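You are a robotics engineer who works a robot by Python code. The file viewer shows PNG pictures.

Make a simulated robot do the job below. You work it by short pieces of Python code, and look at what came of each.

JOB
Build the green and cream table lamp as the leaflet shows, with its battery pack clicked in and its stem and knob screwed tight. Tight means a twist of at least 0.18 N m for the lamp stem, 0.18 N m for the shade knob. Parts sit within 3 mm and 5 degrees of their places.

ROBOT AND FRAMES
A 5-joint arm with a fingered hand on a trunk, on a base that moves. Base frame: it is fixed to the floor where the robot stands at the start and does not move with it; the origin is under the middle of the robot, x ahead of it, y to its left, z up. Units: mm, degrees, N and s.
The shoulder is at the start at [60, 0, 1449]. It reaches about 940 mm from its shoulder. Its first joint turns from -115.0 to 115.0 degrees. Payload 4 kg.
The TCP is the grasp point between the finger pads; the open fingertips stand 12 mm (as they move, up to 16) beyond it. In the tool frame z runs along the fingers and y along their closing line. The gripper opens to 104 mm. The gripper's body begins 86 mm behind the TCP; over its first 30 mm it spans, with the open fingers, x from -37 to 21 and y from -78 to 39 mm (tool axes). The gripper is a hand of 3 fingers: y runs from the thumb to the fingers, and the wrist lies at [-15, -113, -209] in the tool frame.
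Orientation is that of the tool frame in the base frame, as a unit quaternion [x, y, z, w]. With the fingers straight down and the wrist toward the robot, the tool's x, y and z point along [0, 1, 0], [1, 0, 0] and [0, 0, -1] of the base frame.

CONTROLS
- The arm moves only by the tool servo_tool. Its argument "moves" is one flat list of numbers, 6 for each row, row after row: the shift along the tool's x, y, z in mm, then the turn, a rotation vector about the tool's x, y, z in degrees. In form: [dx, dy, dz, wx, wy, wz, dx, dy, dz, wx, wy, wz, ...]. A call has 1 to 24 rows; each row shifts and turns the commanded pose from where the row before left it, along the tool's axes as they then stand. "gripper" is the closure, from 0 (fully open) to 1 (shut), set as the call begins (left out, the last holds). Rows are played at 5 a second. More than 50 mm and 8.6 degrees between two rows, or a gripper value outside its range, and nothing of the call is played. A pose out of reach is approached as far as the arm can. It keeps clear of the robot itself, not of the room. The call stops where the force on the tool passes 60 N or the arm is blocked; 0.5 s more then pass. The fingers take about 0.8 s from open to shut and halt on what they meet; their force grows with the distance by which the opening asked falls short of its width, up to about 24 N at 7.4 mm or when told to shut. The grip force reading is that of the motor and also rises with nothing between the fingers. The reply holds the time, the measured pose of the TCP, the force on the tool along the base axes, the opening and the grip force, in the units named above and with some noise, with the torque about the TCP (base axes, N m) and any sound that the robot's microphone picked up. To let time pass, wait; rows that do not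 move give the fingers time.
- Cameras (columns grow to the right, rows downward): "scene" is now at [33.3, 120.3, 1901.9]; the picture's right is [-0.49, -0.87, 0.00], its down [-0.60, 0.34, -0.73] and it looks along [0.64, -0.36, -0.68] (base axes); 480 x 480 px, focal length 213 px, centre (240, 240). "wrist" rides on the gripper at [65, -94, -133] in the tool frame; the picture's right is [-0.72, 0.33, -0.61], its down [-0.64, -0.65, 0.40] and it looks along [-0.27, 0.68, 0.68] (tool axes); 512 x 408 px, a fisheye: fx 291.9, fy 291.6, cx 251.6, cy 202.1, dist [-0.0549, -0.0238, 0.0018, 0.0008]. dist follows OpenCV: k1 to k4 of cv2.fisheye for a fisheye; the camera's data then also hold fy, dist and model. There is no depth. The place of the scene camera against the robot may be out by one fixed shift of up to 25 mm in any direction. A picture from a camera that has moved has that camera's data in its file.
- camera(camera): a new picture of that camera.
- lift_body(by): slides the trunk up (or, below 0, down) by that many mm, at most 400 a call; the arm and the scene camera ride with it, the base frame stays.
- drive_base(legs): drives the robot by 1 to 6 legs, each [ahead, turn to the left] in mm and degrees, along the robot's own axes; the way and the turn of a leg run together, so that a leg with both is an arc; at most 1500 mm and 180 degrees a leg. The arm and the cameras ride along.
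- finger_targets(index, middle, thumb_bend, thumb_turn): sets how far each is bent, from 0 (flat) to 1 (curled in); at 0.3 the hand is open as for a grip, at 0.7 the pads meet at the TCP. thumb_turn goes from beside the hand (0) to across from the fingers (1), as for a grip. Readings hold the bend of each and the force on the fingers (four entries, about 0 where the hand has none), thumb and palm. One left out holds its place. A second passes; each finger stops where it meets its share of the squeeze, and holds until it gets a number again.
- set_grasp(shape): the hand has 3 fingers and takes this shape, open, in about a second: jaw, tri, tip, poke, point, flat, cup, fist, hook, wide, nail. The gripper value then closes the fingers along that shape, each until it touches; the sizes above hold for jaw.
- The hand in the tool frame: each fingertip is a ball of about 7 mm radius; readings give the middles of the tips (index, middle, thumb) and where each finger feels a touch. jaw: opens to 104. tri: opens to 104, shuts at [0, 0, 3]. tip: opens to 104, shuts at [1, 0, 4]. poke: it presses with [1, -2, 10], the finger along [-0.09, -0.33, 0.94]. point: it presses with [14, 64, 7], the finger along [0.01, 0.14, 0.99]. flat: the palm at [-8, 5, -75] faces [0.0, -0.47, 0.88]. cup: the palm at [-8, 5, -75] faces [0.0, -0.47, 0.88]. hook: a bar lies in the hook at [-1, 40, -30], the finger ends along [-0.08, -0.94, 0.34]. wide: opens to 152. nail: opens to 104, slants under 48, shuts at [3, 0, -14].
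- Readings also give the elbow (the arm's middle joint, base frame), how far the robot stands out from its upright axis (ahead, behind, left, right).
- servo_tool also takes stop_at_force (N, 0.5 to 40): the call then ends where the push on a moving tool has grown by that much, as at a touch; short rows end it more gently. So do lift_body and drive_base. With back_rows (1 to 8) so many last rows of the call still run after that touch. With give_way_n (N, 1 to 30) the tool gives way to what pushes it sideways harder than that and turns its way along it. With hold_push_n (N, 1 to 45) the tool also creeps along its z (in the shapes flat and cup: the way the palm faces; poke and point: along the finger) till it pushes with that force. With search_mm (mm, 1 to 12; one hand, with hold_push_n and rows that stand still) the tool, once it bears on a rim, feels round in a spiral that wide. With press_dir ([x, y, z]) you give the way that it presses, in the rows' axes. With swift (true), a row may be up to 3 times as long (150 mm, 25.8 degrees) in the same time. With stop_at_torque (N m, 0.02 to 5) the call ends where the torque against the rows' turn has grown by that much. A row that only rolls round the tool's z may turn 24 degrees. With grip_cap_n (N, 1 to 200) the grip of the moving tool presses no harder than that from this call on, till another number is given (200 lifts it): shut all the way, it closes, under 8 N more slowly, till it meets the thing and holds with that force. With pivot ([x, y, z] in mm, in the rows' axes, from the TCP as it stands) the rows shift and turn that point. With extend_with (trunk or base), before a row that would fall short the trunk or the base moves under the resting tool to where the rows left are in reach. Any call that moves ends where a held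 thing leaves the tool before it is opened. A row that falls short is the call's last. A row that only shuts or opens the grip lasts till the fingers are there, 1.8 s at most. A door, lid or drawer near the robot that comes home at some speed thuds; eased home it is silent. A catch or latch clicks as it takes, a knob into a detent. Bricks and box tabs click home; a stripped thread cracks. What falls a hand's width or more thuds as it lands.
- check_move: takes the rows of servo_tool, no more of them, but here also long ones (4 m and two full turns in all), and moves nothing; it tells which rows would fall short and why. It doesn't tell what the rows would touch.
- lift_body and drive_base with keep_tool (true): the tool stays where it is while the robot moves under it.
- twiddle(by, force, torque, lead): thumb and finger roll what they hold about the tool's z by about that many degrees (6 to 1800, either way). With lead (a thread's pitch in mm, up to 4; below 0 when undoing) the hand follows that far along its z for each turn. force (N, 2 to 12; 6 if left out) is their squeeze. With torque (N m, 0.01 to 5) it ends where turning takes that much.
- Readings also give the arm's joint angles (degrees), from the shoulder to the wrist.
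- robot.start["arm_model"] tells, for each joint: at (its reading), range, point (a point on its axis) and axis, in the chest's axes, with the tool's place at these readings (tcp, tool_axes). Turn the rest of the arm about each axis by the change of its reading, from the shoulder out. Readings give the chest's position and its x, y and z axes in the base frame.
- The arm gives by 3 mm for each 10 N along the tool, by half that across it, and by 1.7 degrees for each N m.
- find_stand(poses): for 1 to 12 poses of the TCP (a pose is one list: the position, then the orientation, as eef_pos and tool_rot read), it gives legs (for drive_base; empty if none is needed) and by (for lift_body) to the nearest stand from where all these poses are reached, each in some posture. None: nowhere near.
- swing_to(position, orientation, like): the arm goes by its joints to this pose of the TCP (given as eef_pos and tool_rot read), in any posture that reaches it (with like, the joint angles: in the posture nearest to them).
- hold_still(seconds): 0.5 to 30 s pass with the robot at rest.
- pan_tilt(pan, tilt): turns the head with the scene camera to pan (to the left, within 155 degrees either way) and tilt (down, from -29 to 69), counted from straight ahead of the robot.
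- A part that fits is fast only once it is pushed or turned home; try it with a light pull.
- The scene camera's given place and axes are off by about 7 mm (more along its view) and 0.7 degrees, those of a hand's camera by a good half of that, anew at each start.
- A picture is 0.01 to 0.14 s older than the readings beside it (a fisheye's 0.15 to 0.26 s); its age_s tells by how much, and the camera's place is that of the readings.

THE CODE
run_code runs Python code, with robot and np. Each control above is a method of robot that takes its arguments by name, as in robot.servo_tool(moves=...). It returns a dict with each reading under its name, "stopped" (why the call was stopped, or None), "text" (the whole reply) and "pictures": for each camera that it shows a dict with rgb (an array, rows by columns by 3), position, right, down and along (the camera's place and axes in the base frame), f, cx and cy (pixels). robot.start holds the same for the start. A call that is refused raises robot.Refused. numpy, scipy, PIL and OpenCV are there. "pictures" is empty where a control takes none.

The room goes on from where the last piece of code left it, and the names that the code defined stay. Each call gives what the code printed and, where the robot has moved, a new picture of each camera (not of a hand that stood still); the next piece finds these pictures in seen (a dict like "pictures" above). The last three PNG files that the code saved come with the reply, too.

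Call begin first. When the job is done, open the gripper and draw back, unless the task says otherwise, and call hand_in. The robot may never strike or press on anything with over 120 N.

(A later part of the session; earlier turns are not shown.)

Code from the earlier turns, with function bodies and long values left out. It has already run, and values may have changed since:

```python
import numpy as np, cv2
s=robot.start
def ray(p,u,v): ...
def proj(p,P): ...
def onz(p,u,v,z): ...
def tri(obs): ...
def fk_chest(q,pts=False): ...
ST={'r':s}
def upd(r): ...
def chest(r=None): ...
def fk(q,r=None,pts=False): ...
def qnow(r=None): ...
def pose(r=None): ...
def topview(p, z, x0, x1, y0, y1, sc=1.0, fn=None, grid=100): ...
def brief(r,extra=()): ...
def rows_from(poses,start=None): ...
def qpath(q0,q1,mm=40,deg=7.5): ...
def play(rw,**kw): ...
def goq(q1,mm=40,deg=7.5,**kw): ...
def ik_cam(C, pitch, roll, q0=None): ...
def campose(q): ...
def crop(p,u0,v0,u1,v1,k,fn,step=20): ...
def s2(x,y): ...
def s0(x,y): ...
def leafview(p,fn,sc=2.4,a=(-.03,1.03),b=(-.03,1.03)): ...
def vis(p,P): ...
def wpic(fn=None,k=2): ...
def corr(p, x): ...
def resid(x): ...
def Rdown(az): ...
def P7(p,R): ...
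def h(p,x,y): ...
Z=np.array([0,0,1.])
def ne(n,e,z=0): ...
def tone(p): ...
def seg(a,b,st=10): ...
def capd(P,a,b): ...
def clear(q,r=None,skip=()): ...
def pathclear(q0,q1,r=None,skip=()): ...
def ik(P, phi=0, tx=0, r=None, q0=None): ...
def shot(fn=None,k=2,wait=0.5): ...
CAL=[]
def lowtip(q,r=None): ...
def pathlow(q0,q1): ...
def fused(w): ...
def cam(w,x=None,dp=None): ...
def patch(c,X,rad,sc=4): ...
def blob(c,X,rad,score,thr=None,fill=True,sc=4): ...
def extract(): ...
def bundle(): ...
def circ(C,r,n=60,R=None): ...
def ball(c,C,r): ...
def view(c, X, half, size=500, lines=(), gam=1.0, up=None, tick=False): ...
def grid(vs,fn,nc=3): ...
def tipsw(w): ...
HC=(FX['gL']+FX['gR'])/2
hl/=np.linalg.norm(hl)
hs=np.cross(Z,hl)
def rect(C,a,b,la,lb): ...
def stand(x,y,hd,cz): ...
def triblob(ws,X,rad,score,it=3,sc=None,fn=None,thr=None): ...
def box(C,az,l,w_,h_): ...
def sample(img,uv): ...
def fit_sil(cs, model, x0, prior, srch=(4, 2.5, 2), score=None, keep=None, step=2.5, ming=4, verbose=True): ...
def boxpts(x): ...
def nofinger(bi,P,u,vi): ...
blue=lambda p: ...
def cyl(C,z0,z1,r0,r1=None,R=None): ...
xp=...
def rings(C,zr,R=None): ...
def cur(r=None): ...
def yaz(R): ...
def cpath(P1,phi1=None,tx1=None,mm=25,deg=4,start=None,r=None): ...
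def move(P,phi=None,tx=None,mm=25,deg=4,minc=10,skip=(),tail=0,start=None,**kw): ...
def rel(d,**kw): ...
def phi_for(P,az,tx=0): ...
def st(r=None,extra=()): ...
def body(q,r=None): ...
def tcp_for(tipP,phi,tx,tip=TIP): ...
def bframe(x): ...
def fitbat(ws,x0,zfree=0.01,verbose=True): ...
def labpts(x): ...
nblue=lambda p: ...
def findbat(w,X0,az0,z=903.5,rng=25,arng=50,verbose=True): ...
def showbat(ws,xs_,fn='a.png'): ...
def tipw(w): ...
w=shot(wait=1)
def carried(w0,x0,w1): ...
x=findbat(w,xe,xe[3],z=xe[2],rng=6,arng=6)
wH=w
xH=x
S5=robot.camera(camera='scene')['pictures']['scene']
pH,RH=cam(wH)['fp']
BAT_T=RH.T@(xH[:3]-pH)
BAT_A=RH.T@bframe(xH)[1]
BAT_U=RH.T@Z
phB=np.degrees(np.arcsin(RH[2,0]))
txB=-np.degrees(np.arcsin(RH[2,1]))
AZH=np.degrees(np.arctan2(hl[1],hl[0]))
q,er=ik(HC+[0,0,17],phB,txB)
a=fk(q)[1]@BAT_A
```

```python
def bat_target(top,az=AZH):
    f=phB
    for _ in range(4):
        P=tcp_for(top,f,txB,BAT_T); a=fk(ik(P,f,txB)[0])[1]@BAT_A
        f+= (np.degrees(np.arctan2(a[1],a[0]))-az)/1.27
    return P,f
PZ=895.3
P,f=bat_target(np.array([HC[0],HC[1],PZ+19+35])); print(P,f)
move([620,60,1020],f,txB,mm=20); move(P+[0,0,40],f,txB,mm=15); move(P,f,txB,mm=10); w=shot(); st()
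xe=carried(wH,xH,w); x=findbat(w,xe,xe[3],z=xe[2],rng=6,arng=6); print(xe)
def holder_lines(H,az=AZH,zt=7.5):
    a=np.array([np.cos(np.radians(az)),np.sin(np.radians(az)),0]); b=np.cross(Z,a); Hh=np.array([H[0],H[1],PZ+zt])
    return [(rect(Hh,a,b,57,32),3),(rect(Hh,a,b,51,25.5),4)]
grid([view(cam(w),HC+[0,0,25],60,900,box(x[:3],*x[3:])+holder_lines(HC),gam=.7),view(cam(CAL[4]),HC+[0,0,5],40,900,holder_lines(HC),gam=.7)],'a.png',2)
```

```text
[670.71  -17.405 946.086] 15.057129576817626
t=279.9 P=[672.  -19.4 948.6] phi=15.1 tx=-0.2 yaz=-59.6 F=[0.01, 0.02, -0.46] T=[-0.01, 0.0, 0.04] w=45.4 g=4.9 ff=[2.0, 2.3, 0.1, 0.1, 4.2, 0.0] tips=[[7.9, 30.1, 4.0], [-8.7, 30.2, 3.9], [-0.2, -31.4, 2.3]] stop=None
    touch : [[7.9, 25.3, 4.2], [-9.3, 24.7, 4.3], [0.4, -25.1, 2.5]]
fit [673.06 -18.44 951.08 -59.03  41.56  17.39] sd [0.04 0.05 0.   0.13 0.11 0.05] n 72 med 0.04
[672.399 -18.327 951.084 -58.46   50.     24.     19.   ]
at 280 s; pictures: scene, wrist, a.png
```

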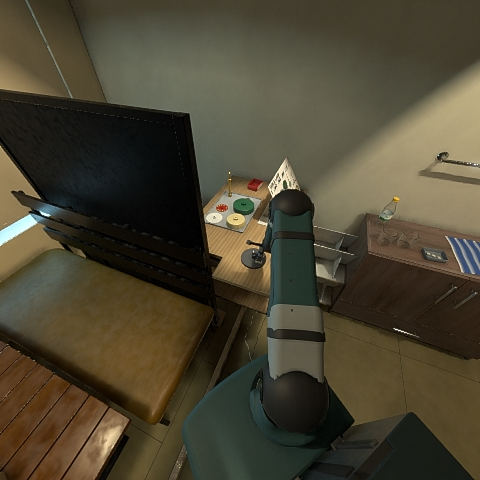

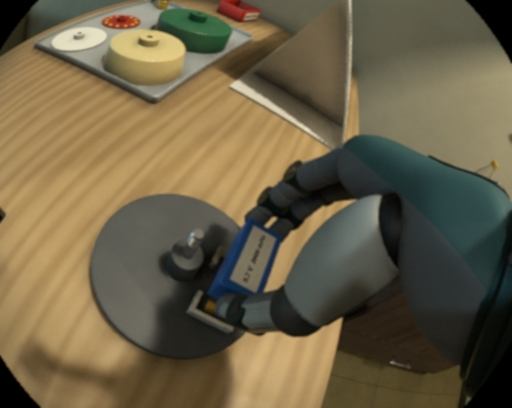

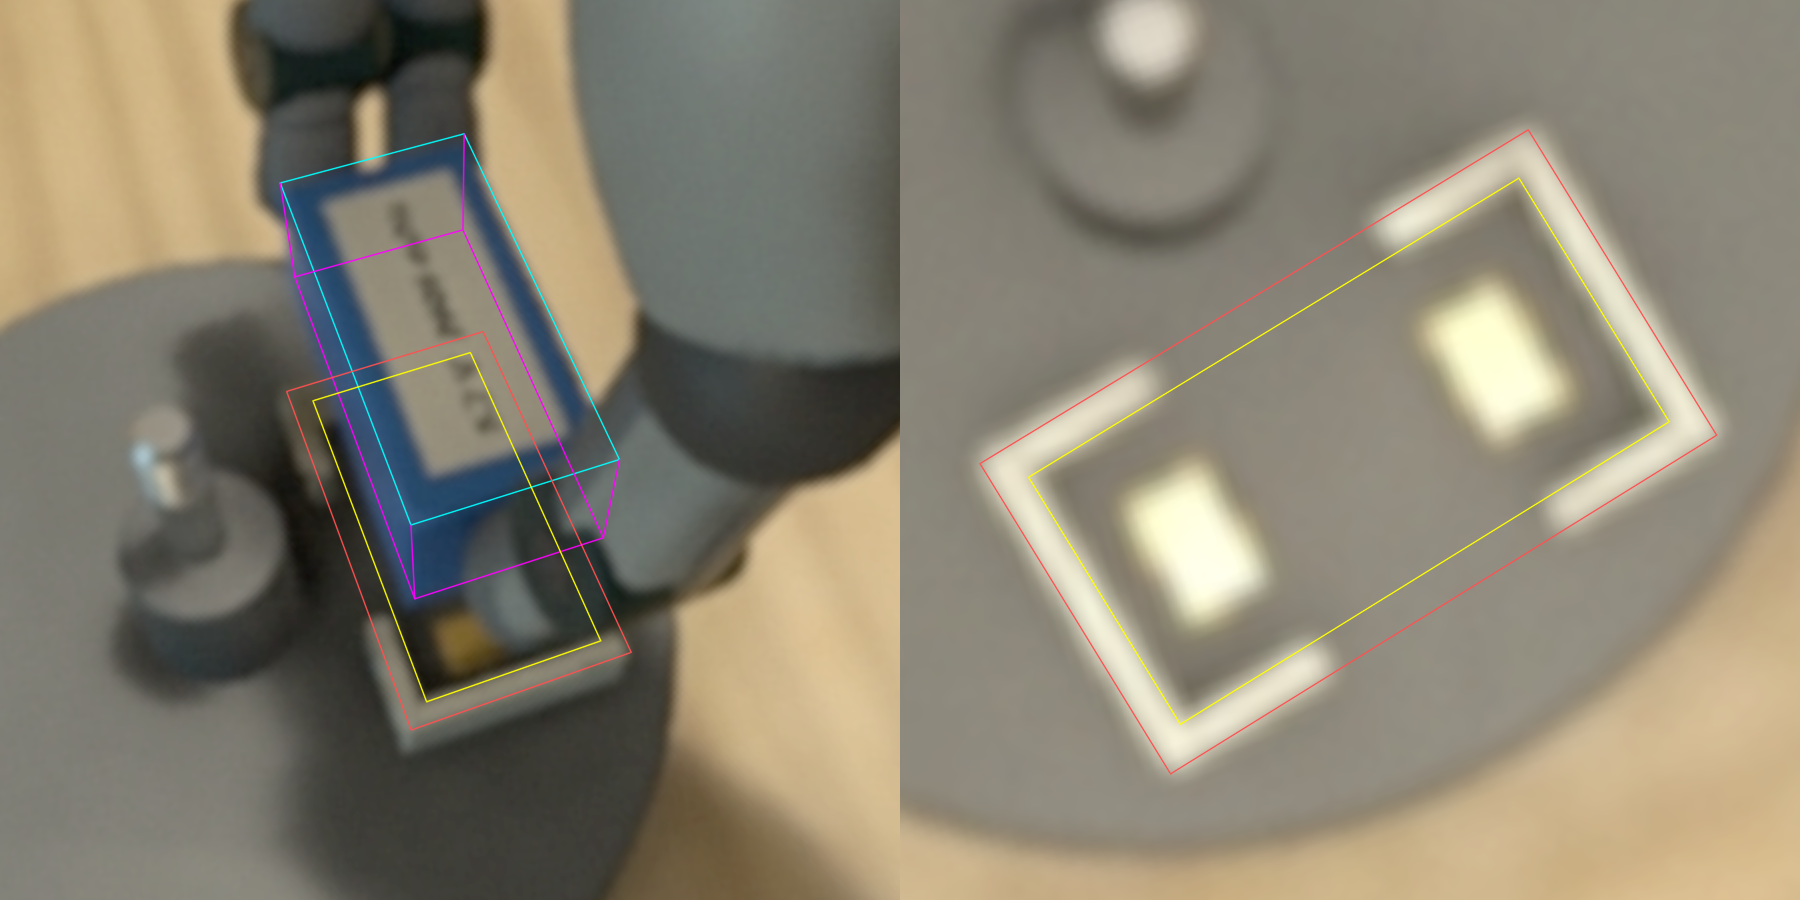

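```python
PLC=np.array([xp[0],xp[1],0.]); HOFF=np.array([HC[0],HC[1],0])-PLC; print(HOFF,np.linalg.norm(HOFF))
def fitplate(w,x0=None,verbose=False):
    x0=PLC if x0 is None else x0
    def keep(bi,P,u,vi):
        col=sample(cam(w)['rgb'].astype(float),proj(cam(w),P+(P-[x0[0],x0[1],0])*[.07,.07,0]))
        return (col[:,0]>1.25*col[:,2])&(col[:,0]>45)
    x=fit_sil([cam(w)],lambda x:[cyl([x[0],x[1],0],x[2],x[3],x[4])],[x0[0],x0[1],xp[2],xp[3],xp[4]],[5,5,0,0,.3],score=lambda p:-p[...,0],keep=keep,verbose=verbose)
    return np.array([x[0],x[1],0])
def bat_err(w):
    xe=carried(wH,xH,w); x=findbat(w,xe,xe[3],z=xe[2],rng=6,arng=6,verbose=False); pc=fitplate(w,verbose=True)
    H=pc+HOFF; d=H-np.array([x[0],x[1],0]); print('err long/short',(d@hl).round(2),(d@hs).round(2),'yaw',round(AZH-x[3],2),'bottom above plate',round(x[2]-19-PZ,1))
    return d,x,H
d,x,H=bat_err(w)
move(cur()[0]+d+[0,0,-15],cur()[1]-(AZH-x[3])/1.27,mm=6); w=shot(); d,x,H=bat_err(w)
rel(d+[0,0,10.5-(x[2]-19-PZ)],mm=5); w=shot(); d,x,H=bat_err(w); st()
grid([view(cam(w),HC+[0,0,15],45,900,box(x[:3],*x[3:])+holder_lines(H),gam=.7),view(cam(w),HC+[0,0,15],45,900,gam=.7)],'a.png',2)
```

```text
[-28.794 -17.746   0.   ] 33.82319035510511
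fit [700.82   1.7  883.87 895.13  65.7 ] sd [0.04 0.06 0.   0.   0.03] n 143 med 0.1
err long/short -2.58 0.37 yaw 0.7 bottom above plate 36.8
fit [700.29   0.94 883.87 895.13  65.56] sd [0.04 0.06 0.   0.   0.03] n 146 med 0.13
err long/short 0.33 -1.4 yaw -0.16 bottom above plate 20.6
fit [700.17   1.44 883.87 895.13  65.3 ] sd [0.04 0.06 0.   0.   0.03] n 158 med 0.13
err long/short -0.76 -0.25 yaw -0.12 bottom above plate 10.1
t=282.7 P=[669.5 -17.5 921.6] phi=14.6 tx=-0.5 yaz=-58.7 F=[0.28, -0.03, -0.46] T=[0.01, -0.01, 0.03] w=45.4 g=4.7 ff=[1.9, 2.2, 0.0, 0.0, 4.1, 0.1] tips=[[7.9, 30.1, 4.0], [-8.7, 30.2, 3.9], [-0.2, -31.4, 2.3]] stop=None
    touch : [[7.9, 25.1, 4.2], [-8.6, 24.7, 4.3], [0.1, -24.8, 2.4]]
at 283 s; pictures: scene, wrist, a.png
```

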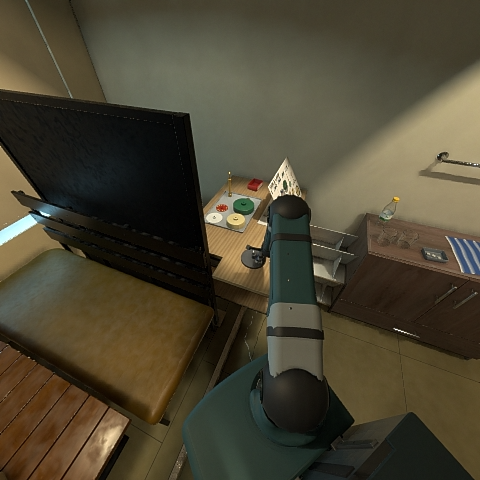

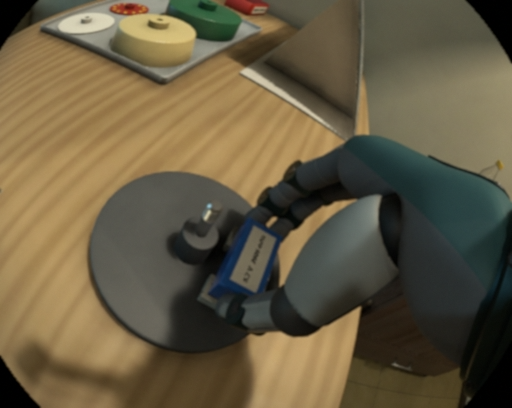

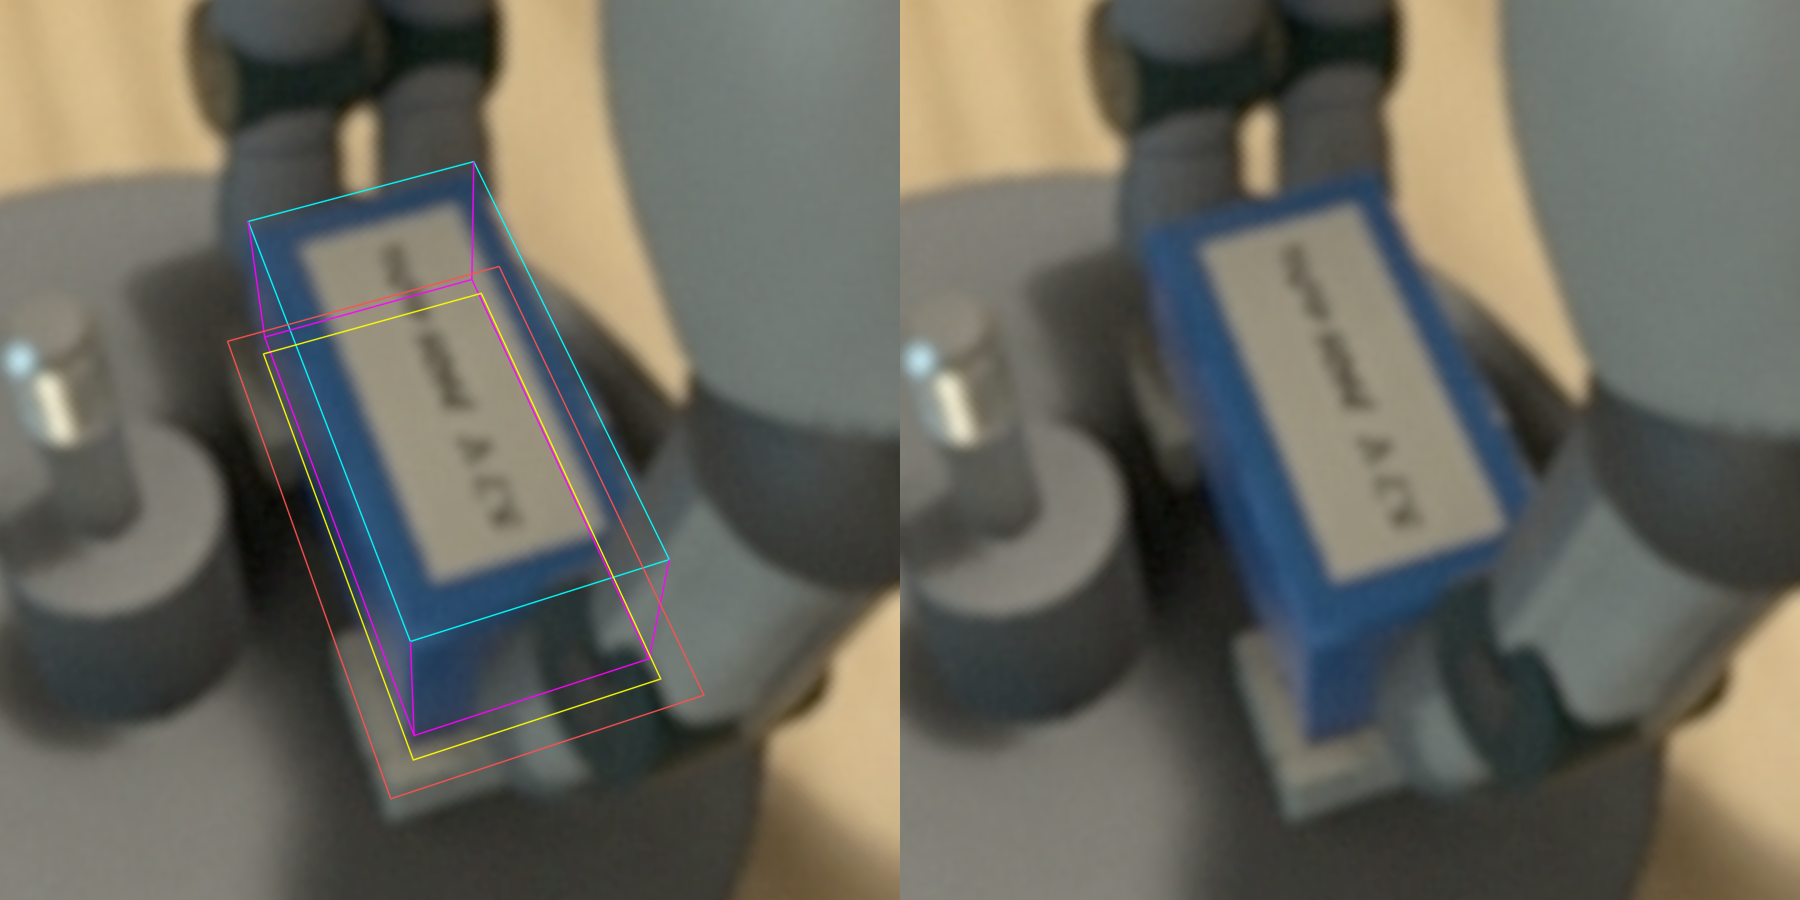

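```python
rel(d*0.8,tail=1); w=shot(); d,x,H=bat_err(w)
rel([0,0,-7],mm=1.0,stop_at_force=2); w=shot(); d,x,H=bat_err(w); st()
grid([view(cam(w),HC+[0,0,15],45,900,box(x[:3],*x[3:])+holder_lines(H),gam=.7),view(cam(w),HC+[0,0,15],45,900,gam=.7)],'a.png',2)
```

```text
fit [700.53   1.49 883.87 895.13  65.05] sd [0.03 0.06 0.   0.   0.03] n 155 med 0.13
err long/short -0.7 0.9 yaw -0.17 bottom above plate 9.2
STOPPED stopped in row 3: the force on the tool changed by as much as was asked; the commanded pose now lies on the row's line, as far along as the tool got
fit [700.53   1.54 883.87 895.13  65.02] sd [0.04 0.06 0.   0.   0.03] n 158 med 0.15
err long/short -0.99 0.85 yaw -0.14 bottom above plate 8.8
t=285.2 P=[670.3 -17.9 920.7] phi=14.5 tx=-0.5 yaz=-58.7 F=[0.35, -0.49, 0.28] T=[0.03, -0.01, 0.05] w=45.4 g=4.5 ff=[2.3, 2.8, 0.0, 0.0, 4.3, 0.0] tips=[[7.9, 30.1, 4.0], [-8.7, 30.2, 3.9], [0.1, -29.3, 2.7]] stop=None
    touch : [[7.9, 26.4, 3.6], [-8.3, 26.2, 3.5], [-0.1, -24.2, 2.9]]
at 285 s; pictures: scene, wrist, a.png
```

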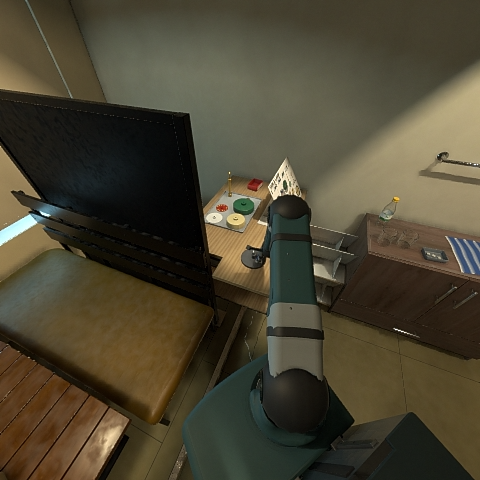

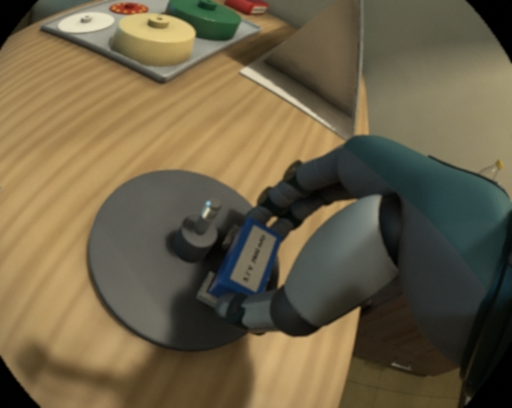

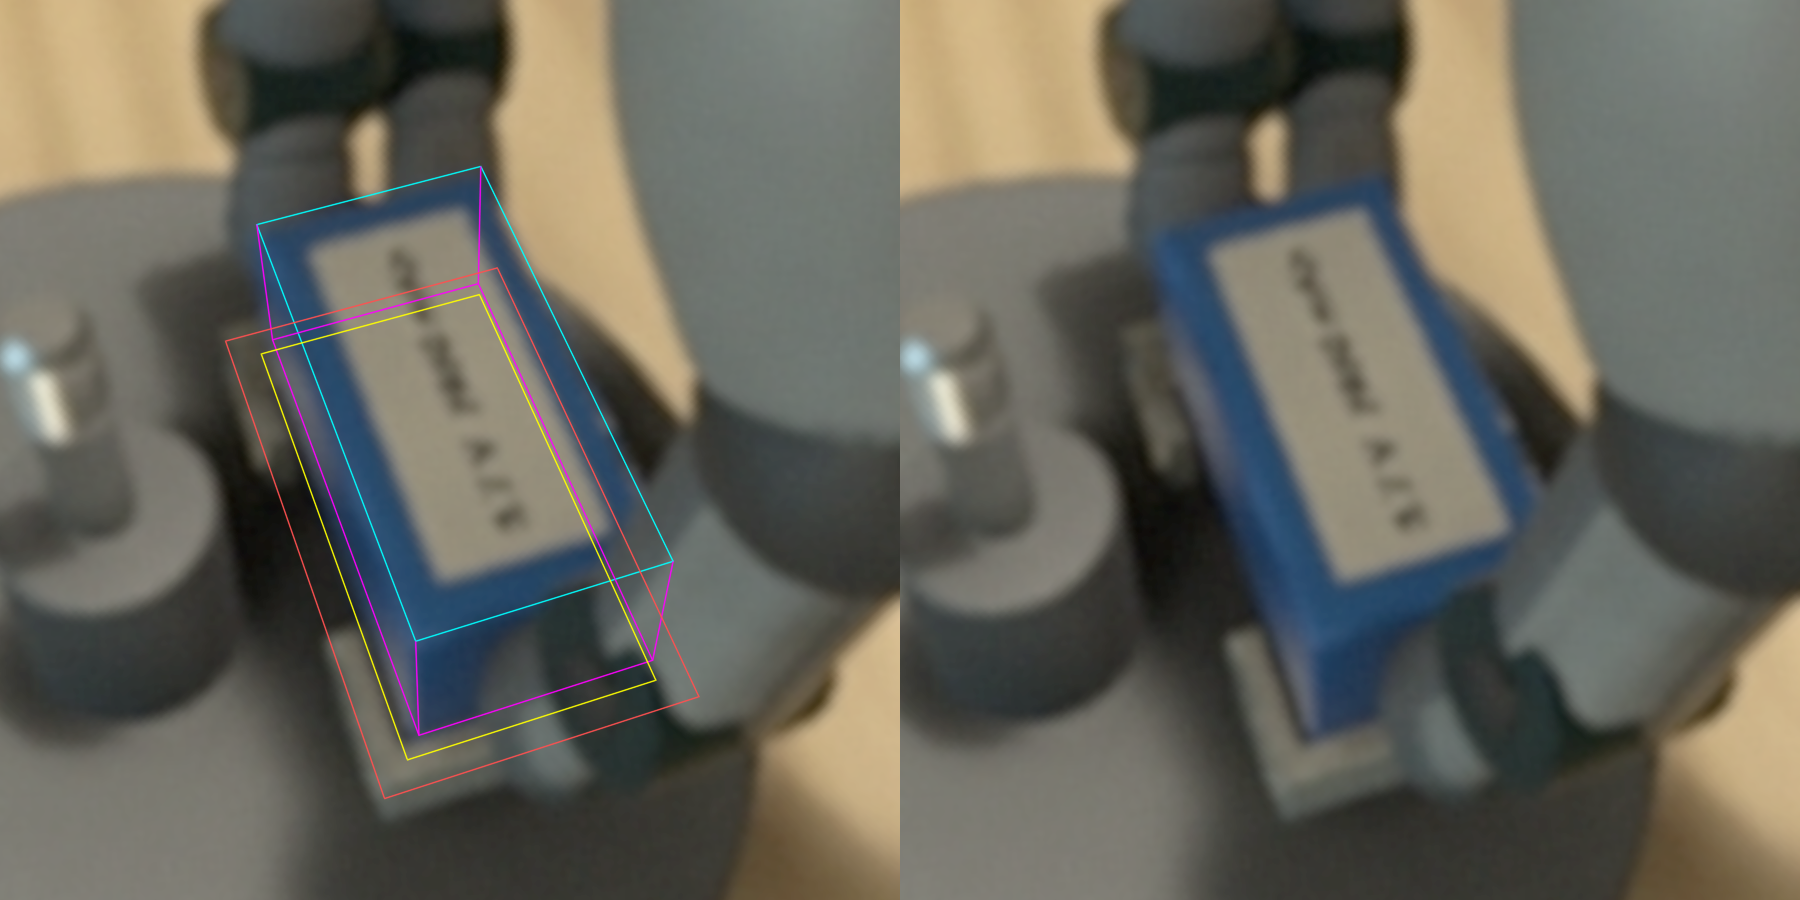

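```python
rel(0.8*hs-0.8*hl,tail=2); w=shot(); d,x,H=bat_err(w); st()
rel([0,0,-4],mm=0.7,stop_at_force=2); w=shot(); d,x,H=bat_err(w); st()
grid([view(cam(w),HC+[0,0,15],45,900,box(x[:3],*x[3:])+holder_lines(H,zt=8.5),gam=.7),view(cam(w),HC+[0,0,15],45,900,gam=.7)],'a.png',2)
```

```text
fit [700.12   0.83 883.87 895.13  65.29] sd [0.04 0.06 0.   0.   0.03] n 158 med 0.13
err long/short -0.42 0.52 yaw -0.18 bottom above plate 9.6
t=286.4 P=[668.6 -17.5 921.2] phi=14.5 tx=-0.5 yaz=-58.7 F=[0.97, -1.97, 0.88] T=[-0.02, 0.01, 0.0] w=45.3 g=5.2 ff=[2.8, 3.4, 0.1, 0.1, 3.7, 0.1] tips=[[7.9, 30.1, 4.0], [-8.7, 30.2, 3.9], [0.1, -29.3, 2.7]] stop=None
    touch : [[7.7, 25.3, 4.8], [-9.8, 26.1, 4.2], [0.2, -24.0, 2.8]]
STOPPED stopped in row 6: the force on the tool changed by as much as was asked; the commanded pose now lies on the row's line, as far along as the tool got
fit [700.04   0.86 883.87 895.13  65.18] sd [0.04 0.06 0.   0.   0.03] n 156 med 0.14
err long/short -1.13 0.61 yaw -0.17 bottom above plate 8.6
t=288.5 P=[667.5 -17.1 920.4] phi=14.5 tx=-0.5 yaz=-58.7 F=[1.33, -1.39, 1.05] T=[0.0, -0.02, 0.0] w=45.7 g=4.8 ff=[3.0, 3.3, 0.0, 0.0, 3.8, 0.0] tips=[[8.3, 30.8, 3.9], [-8.7, 30.3, 4.7], [0.1, -29.3, 2.7]] stop=None
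    touch : [[7.8, 26.9, 3.9], [-9.7, 25.8, 3.6], [-0.1, -24.2, 2.4]]
at 289 s; pictures: scene, wrist, a.png
```

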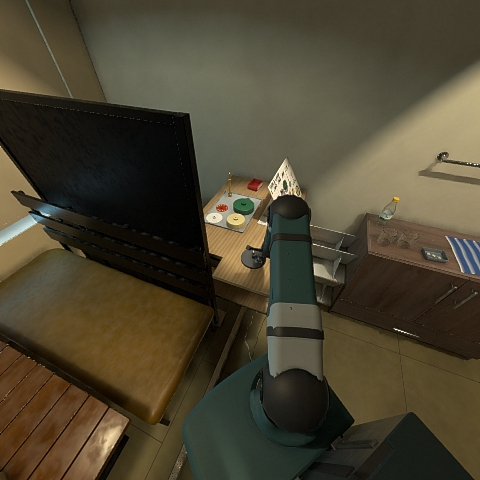

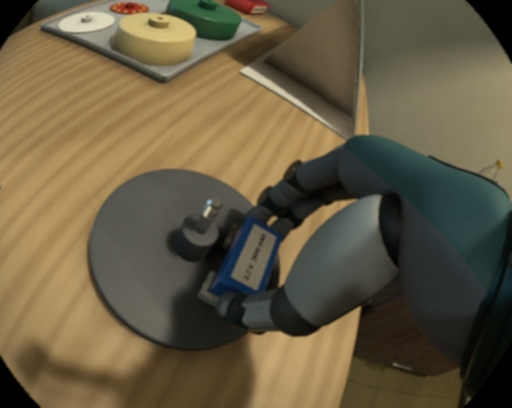

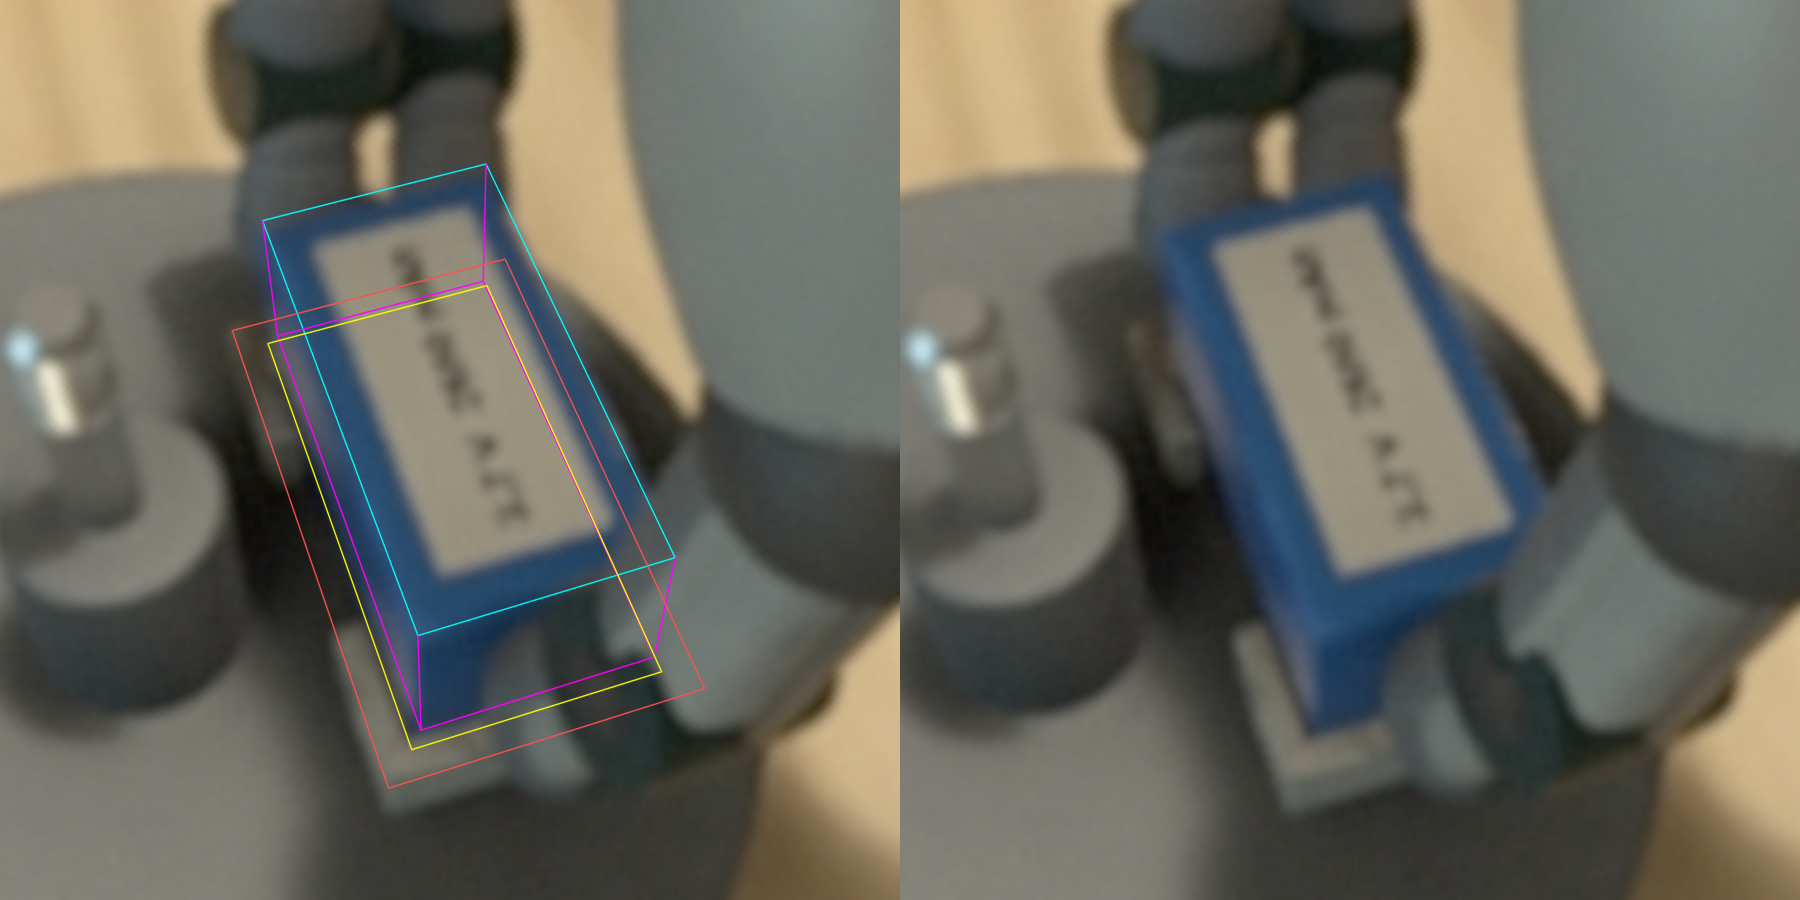

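```python
def holder_top(w,z,sc=10):
    c=cam(w); g=(np.arange(70*sc)+.5)/sc-35; g2=(np.arange(44*sc)+.5)/sc-22
    U,Vv=np.meshgrid(g,-g2); pc=fitplate(w)
    P=pc+HOFF+U[...,None]*hl+Vv[...,None]*hs+z*Z; uv=proj(c,P).astype(np.float32)
    return cv2.remap(c['rgb'],uv[...,0],uv[...,1],cv2.INTER_CUBIC),g,-g2
def peak(pr,g,lo,hi):
    m=(g>lo)&(g<hi); y=pr[m]-np.percentile(pr[m],20); y=np.clip(y-0.5*y.max(),0,None); return (y*g[m]).sum()/y.sum()
for z in(901,903,905):
    print(z)
    for i in (1,2,4,5,7,9,10,11):
        im,g,g2=holder_top(CAL[i],z); B=im[...,2].astype(float)
        pr=B[140:300].mean(0); p2=B[:,np.r_[100:190,510:600]].mean(1)
        a,b,c_,d_=peak(pr,g,-33,-22),peak(pr,g,22,33),peak(p2,g2,-20,-9),peak(p2,g2,9,20)
        print('  ',i,'long c %.2f len %.2f  short c %.2f w %.2f'%((a+b)/2,b-a,(c_+d_)/2,d_-c_))
grid([holder_top(CAL[i],903)[0] for i in(2,4,9,10)],'a.png',2)
```

```text
901
   1 long c 1.81 len 54.90  short c 1.11 w 29.46
   2 long c 0.09 len 54.12  short c 1.60 w 29.28
   4 long c 0.27 len 54.63  short c -0.23 w 29.24
   5 long c 0.90 len 54.49  short c -0.76 w 29.34
   7 long c 0.05 len 54.68  short c -0.35 w 29.42
   9 long c 3.27 len 54.94  short c 1.12 w 29.35
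   10 long c 2.01 len 54.99  short c 2.77 w 29.58
   11 long c 2.59 len 54.75  short c 1.16 w 29.35
903
   1 long c 1.00 len 54.40  short c 0.66 w 29.23
   2 long c -0.04 len 53.72  short c 1.09 w 29.06
   4 long c 0.12 len 54.25  short c -0.25 w 29.04
   5 long c 0.52 len 54.12  short c -0.46 w 29.15
   7 long c 0.02 len 54.30  short c -0.17 w 29.21
   9 long c 1.88 len 54.57  short c 0.61 w 29.19
   10 long c 1.09 len 54.52  short c 1.59 w 29.35
   11 long c 1.47 len 54.26  short c 0.71 w 29.14
905
   1 long c 0.26 len 54.06  short c 0.22 w 29.01
   2 long c -0.18 len 53.33  short c 0.57 w 28.84
   4 long c -0.03 len 53.88  short c -0.27 w 28.84
   5 long c 0.15 len 53.76  short c -0.15 w 28.96
   7 long c -0.01 len 53.93  short c 0.01 w 29.00
   9 long c 0.44 len 54.11  short c 0.11 w 28.99
   10 long c 0.17 len 54.04  short c 0.41 w 29.10
   11 long c 0.35 len 53.76  short c 0.26 w 28.92
at 289 s; pictures: a.png
```

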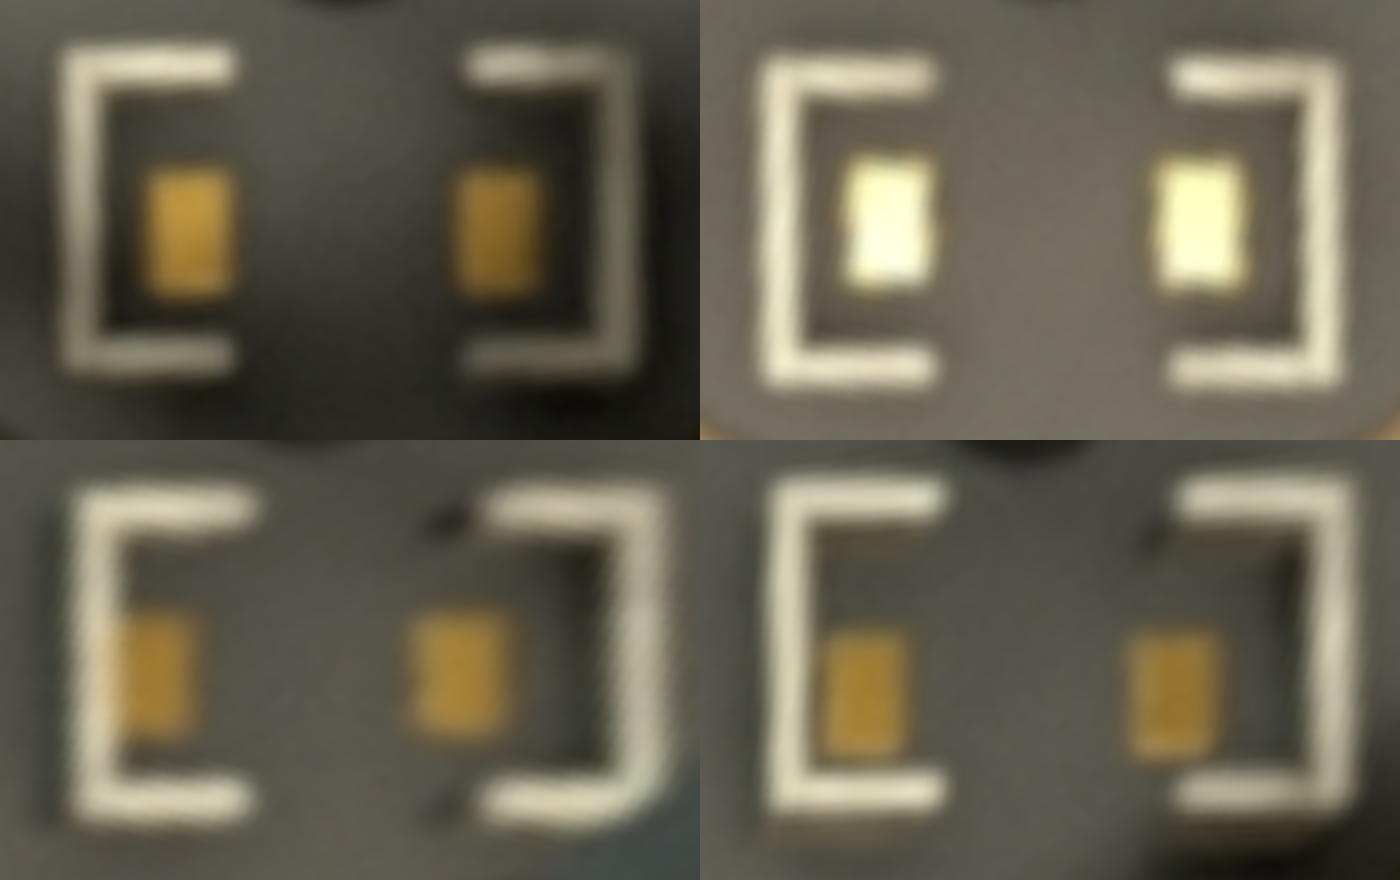

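```python
def F(): return np.array(ST['r'].get('mean force',ST['r']['wrist_force']))
def showF():
    f=F(); print('   F long %.2f short %.2f z %.2f'%(f@hl,f@hs,f[2]),ST['r']['finger forces'],ST['r']['eef_pos'],{k:ST['r'][k] for k in ST['r'] if 'sound' in k or 'heard' in k})
rel(0.7*hs+0.6*hl,tail=3); showF(); w=shot(); d,x,H=bat_err(w); showF()
for i in range(3):
    if F()[2]>2.2: break
    rel([0,0,-0.8],tail=3); showF()
w=shot(); d,x,H=bat_err(w); showF()
grid([view(cam(w),HC+[0,0,15],45,900,box(x[:3],*x[3:])+holder_lines(H,zt=10.2),gam=.7),view(cam(w),HC+[0,0,15],45,900,gam=.7)],'a.png',2)
```

```text
F long 1.96 short -0.87 z 0.90 [2.7, 3.3, 0.1, 0.1, 4.1, 0.0] [669.6, -16.8, 919.4] {}
fit [700.27   1.06 883.87 895.13  65.19] sd [0.04 0.06 0.   0.   0.03] n 157 med 0.15
err long/short -0.98 0.09 yaw -0.38 bottom above plate 8.8
   F long 1.87 short -0.73 z 1.07 [2.7, 3.1, 0.1, 0.1, 4.2, 0.1] [669.6, -16.8, 919.4] {}
   F long 2.37 short -0.31 z 1.97 [2.9, 3.4, 0.0, 0.0, 3.7, 0.0] [669.5, -16.8, 919.1] {}
   F long 1.71 short -0.21 z 2.16 [2.9, 3.3, 0.0, 0.0, 4.1, 0.1] [668.9, -15.8, 920.1] {}
   F long 0.95 short 0.45 z 3.41 [2.2, 7.0, 0.0, 0.0, 4.7, 0.1] [668.6, -17.3, 919.4] {}
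fit [700.26   1.02 883.87 895.13  65.43] sd [0.04 0.06 0.   0.   0.03] n 157 med 0.14
err long/short -0.86 0.04 yaw -0.1 bottom above plate 8.0
   F long 0.38 short 0.93 z 3.25 [2.1, 6.9, 0.1, 0.0, 4.7, 0.0] [668.6, -17.3, 919.4] {}
at 293 s; pictures: scene, wrist, a.png
```

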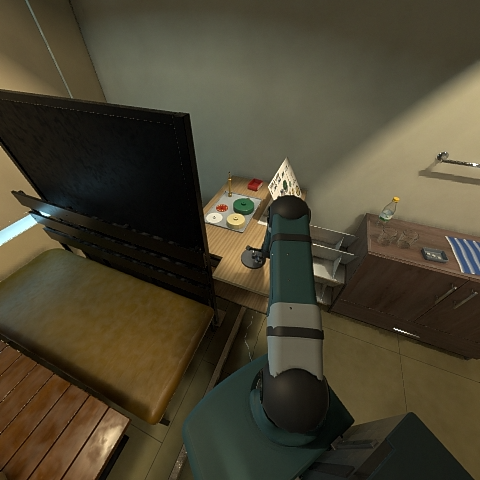

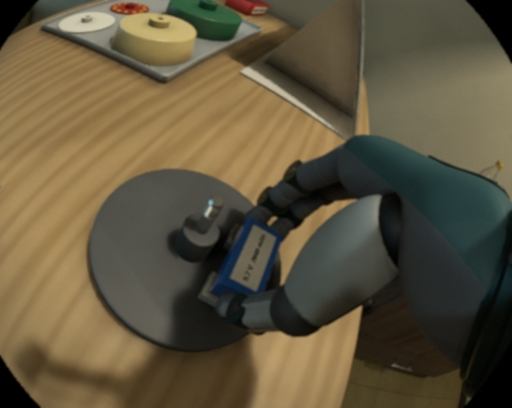

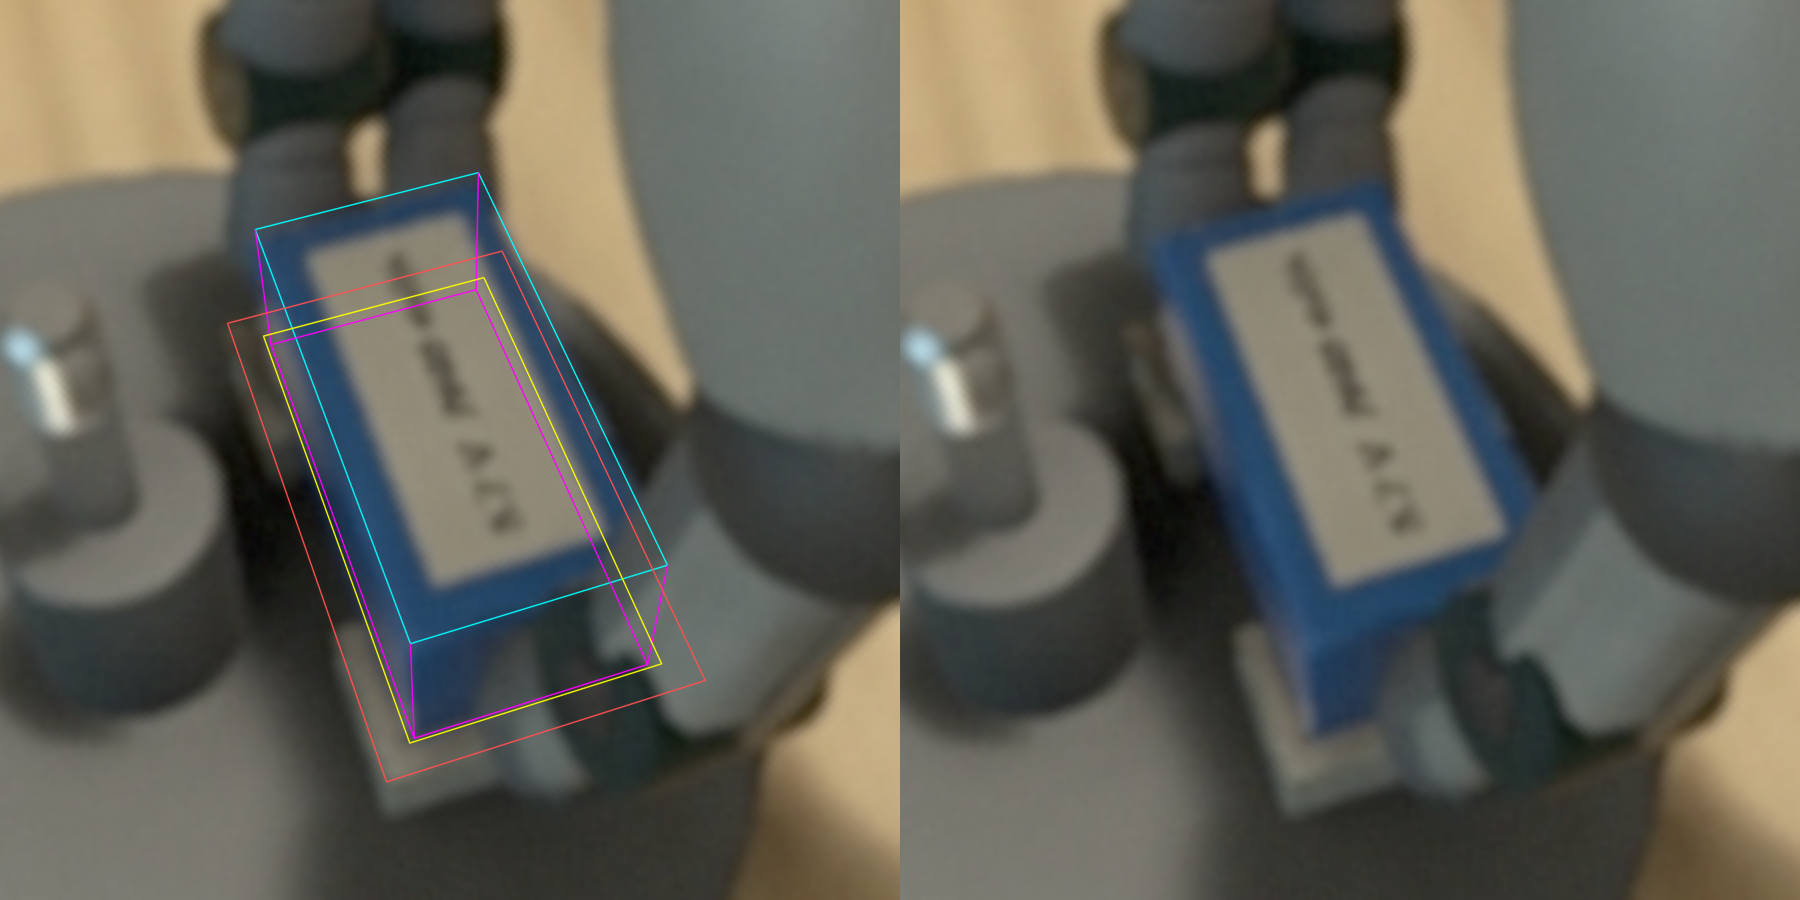

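```python
r=upd(robot.servo_tool(moves=[0]*12,gripper=0.42)); st()
rel([0,0,25],mm=6); w=shot(); st()
def batpose(w,z):
    pc=fitplate(w); H=pc+HOFF
    x=findbat(w,H,AZH,z=z,rng=8,arng=8); d=np.array([x[0],x[1],0])-H; print('z',z,'off long/short',(d@hl).round(2),(d@hs).round(2),'yaw',round(x[3]-AZH,2)); return x,H
for z in(914,917,920): x,H=batpose(w,z)
grid([view(cam(w),HC+[0,0,15],45,900,holder_lines(H,zt=10.2),gam=.7)],'a.png',1)
```

```text
t=294.3 P=[670.  -16.3 919.3] phi=14.6 tx=-0.4 yaz=-58.8 F=[0.48, -0.12, 1.57] T=[0.01, 0.0, -0.01] w=60.9 g=0.0 ff=[0.0, 0.0, 0.0, 0.0, 0.0, 0.1] tips=[[9.0, 37.0, 4.3], [-8.1, 37.6, 4.2], [0.3, -37.9, 2.6]] stop=None
t=296.3 P=[669.2 -16.6 942. ] phi=14.6 tx=-0.5 yaz=-58.8 F=[0.35, 0.14, -0.28] T=[0.01, -0.01, -0.01] w=60.9 g=0.1 ff=[0.0, 0.1, 0.0, 0.1, 0.0, 0.0] tips=[[9.0, 37.0, 4.3], [-8.1, 37.6, 4.2], [0.3, -37.9, 2.6]] stop=None
fit [672.65 -17.96 914.   -58.28  42.23  17.87] sd [0.05 0.08 0.   0.18 0.17 0.07] n 64 med 0.06
z 914 off long/short 1.71 -0.41 yaw 0.05
fit [672.26 -16.2  917.   -58.28  41.47  17.55] sd [0.05 0.07 0.   0.18 0.17 0.07] n 64 med 0.06
z 917 off long/short 0.0 0.18 yaw 0.05
fit [671.86 -14.43 920.   -58.28  40.72  17.23] sd [0.05 0.07 0.   0.18 0.17 0.07] n 64 med 0.06
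z 920 off long/short -1.7 0.77 yaw 0.05
at 296 s; pictures: scene, wrist, a.png
```

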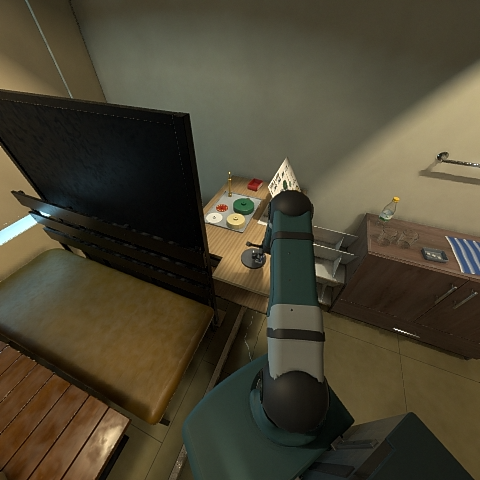

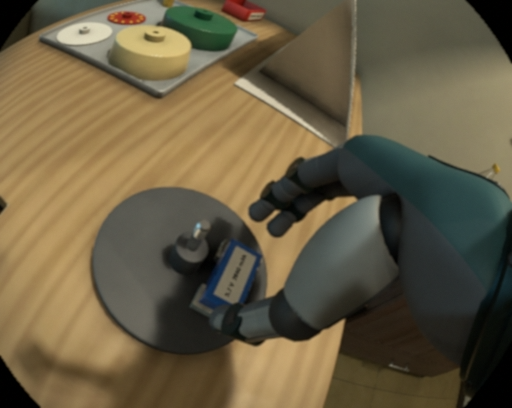

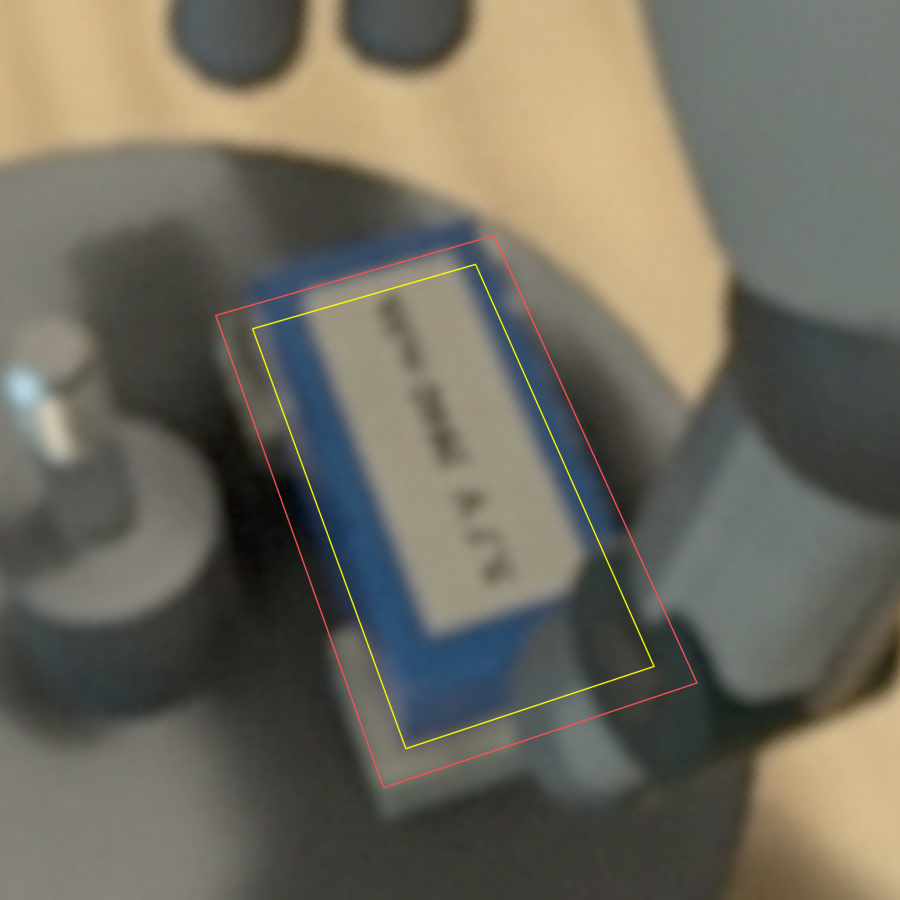

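```python
rel([0,0,40],mm=15); robot.set_grasp(shape='poke'); robot.servo_tool(moves=[0]*6,grip_cap_n=200); ST['open']=10
w=shot(); print(w['r']['fingertips'])
tipP=np.array([HC[0],HC[1],917+7+8.]); P=tcp_for(tipP,4,0)
move(P+[0,0,25],4,0,mm=15); move(P,4,0,mm=8); w=shot(); H=fitplate(w)+HOFF
d=H-tipw(w); print(d); rel([d[0],d[1],0])
rel([0,0,-12],mm=2,stop_at_force=3); st()
for i in range(10):
    r=rel([0,0,-1.2],tail=2); print(r['eef_pos'],F(),r['finger forces'],r['fingertips'][0],[ (k,r[k]) for k in r if k not in s and k not in('mean force','touch',"joints allow a turn about the tool's z of")])
    if 'click' in r['text'] or F()[2]>20: break
w=shot('a.png')
```

```text
[[2.0, 0.2, 2.9], [-9.2, -3.1, -47.0], [5.8, -2.7, -41.6]]
[   0.057    0.619 -932.721]
STOPPED stopped in row 6: the force on the tool changed by as much as was asked; the commanded pose now lies on the row's line, as far along as the tool got
t=305.4 P=[668.5 -17.8 928.6] phi=3.9 tx=0.0 yaz=-44.9 F=[-1.0, 0.3, 1.9] T=[-0.01, 0.0, 0.0] w=0.1 g=0.1 ff=[2.3, 0.0, 0.0, 0.1, 0.0, 0.0] tips=[[2.0, 0.2, 2.9], [-9.2, -3.1, -47.0], [5.8, -2.7, -41.6]] stop=stopped in row 6: the force on the tool changed by as much as was asked; the commanded pose now lies on the row's line, as far along as the tool got
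    touch : [[5.6, 3.4, 10.5], None, None]
    heard : snap
    stopped in row 6 : the force on the tool changed by as much as was asked; the commanded pose now lies on the row's line, as far along as the tool got
[667.6, -17.4, 928.5] [-0.16 -0.26  3.29] [3.6, 0.1, 0.1, 0.0, 0.0, 0.0] [2.0, 0.6, 3.2] []
[667.8, -17.6, 928.3] [-0.98 -0.78  6.54] [6.1, 0.0, 0.0, 0.1, 0.0, 0.0] [2.0, 0.6, 3.2] []
[668.8, -18.2, 927.0] [-1.26 -0.74  8.33] [8.2, 0.0, 0.1, 0.0, 0.0, 0.0] [1.9, -0.2, 2.9] []
[668.8, -18.2, 927.0] [-0.69 -0.68 10.57] [10.1, 0.0, 0.1, 0.0, 0.1, 0.1] [1.9, -0.2, 2.9] []
[669.0, -18.4, 927.1] [-0.63 -1.34 11.78] [12.4, 0.1, 0.0, 0.1, 0.0, 0.0] [1.9, -0.2, 2.9] []
[669.8, -19.3, 927.7] [-2.   -3.16 14.16] [13.7, 0.1, 0.0, 0.0, 0.0, 0.0] [1.9, -0.2, 2.9] []
[670.2, -19.7, 927.6] [-2.38 -3.9  15.64] [15.7, 0.0, 0.0, 0.0, 0.0, 0.0] [1.7, -1.4, 2.7] []
[669.3, -20.3, 928.3] [-1.74 -4.3  17.38] [17.3, 0.0, 0.0, 0.0, 0.1, 0.0] [1.5, 0.1, 1.5] []
[672.2, -20.7, 926.2] [ 1.54 -5.18 16.69] [16.2, 0.0, 0.1, 0.0, 0.1, 0.0] [3.2, -3.7, 0.9] []
[671.3, -19.3, 924.7] [ 1.81 -4.57 16.55] [17.3, 0.0, 0.0, 0.0, 0.1, 0.1] [3.9, -7.3, 0.9] []
at 314 s; pictures: scene, wrist, a.png
```

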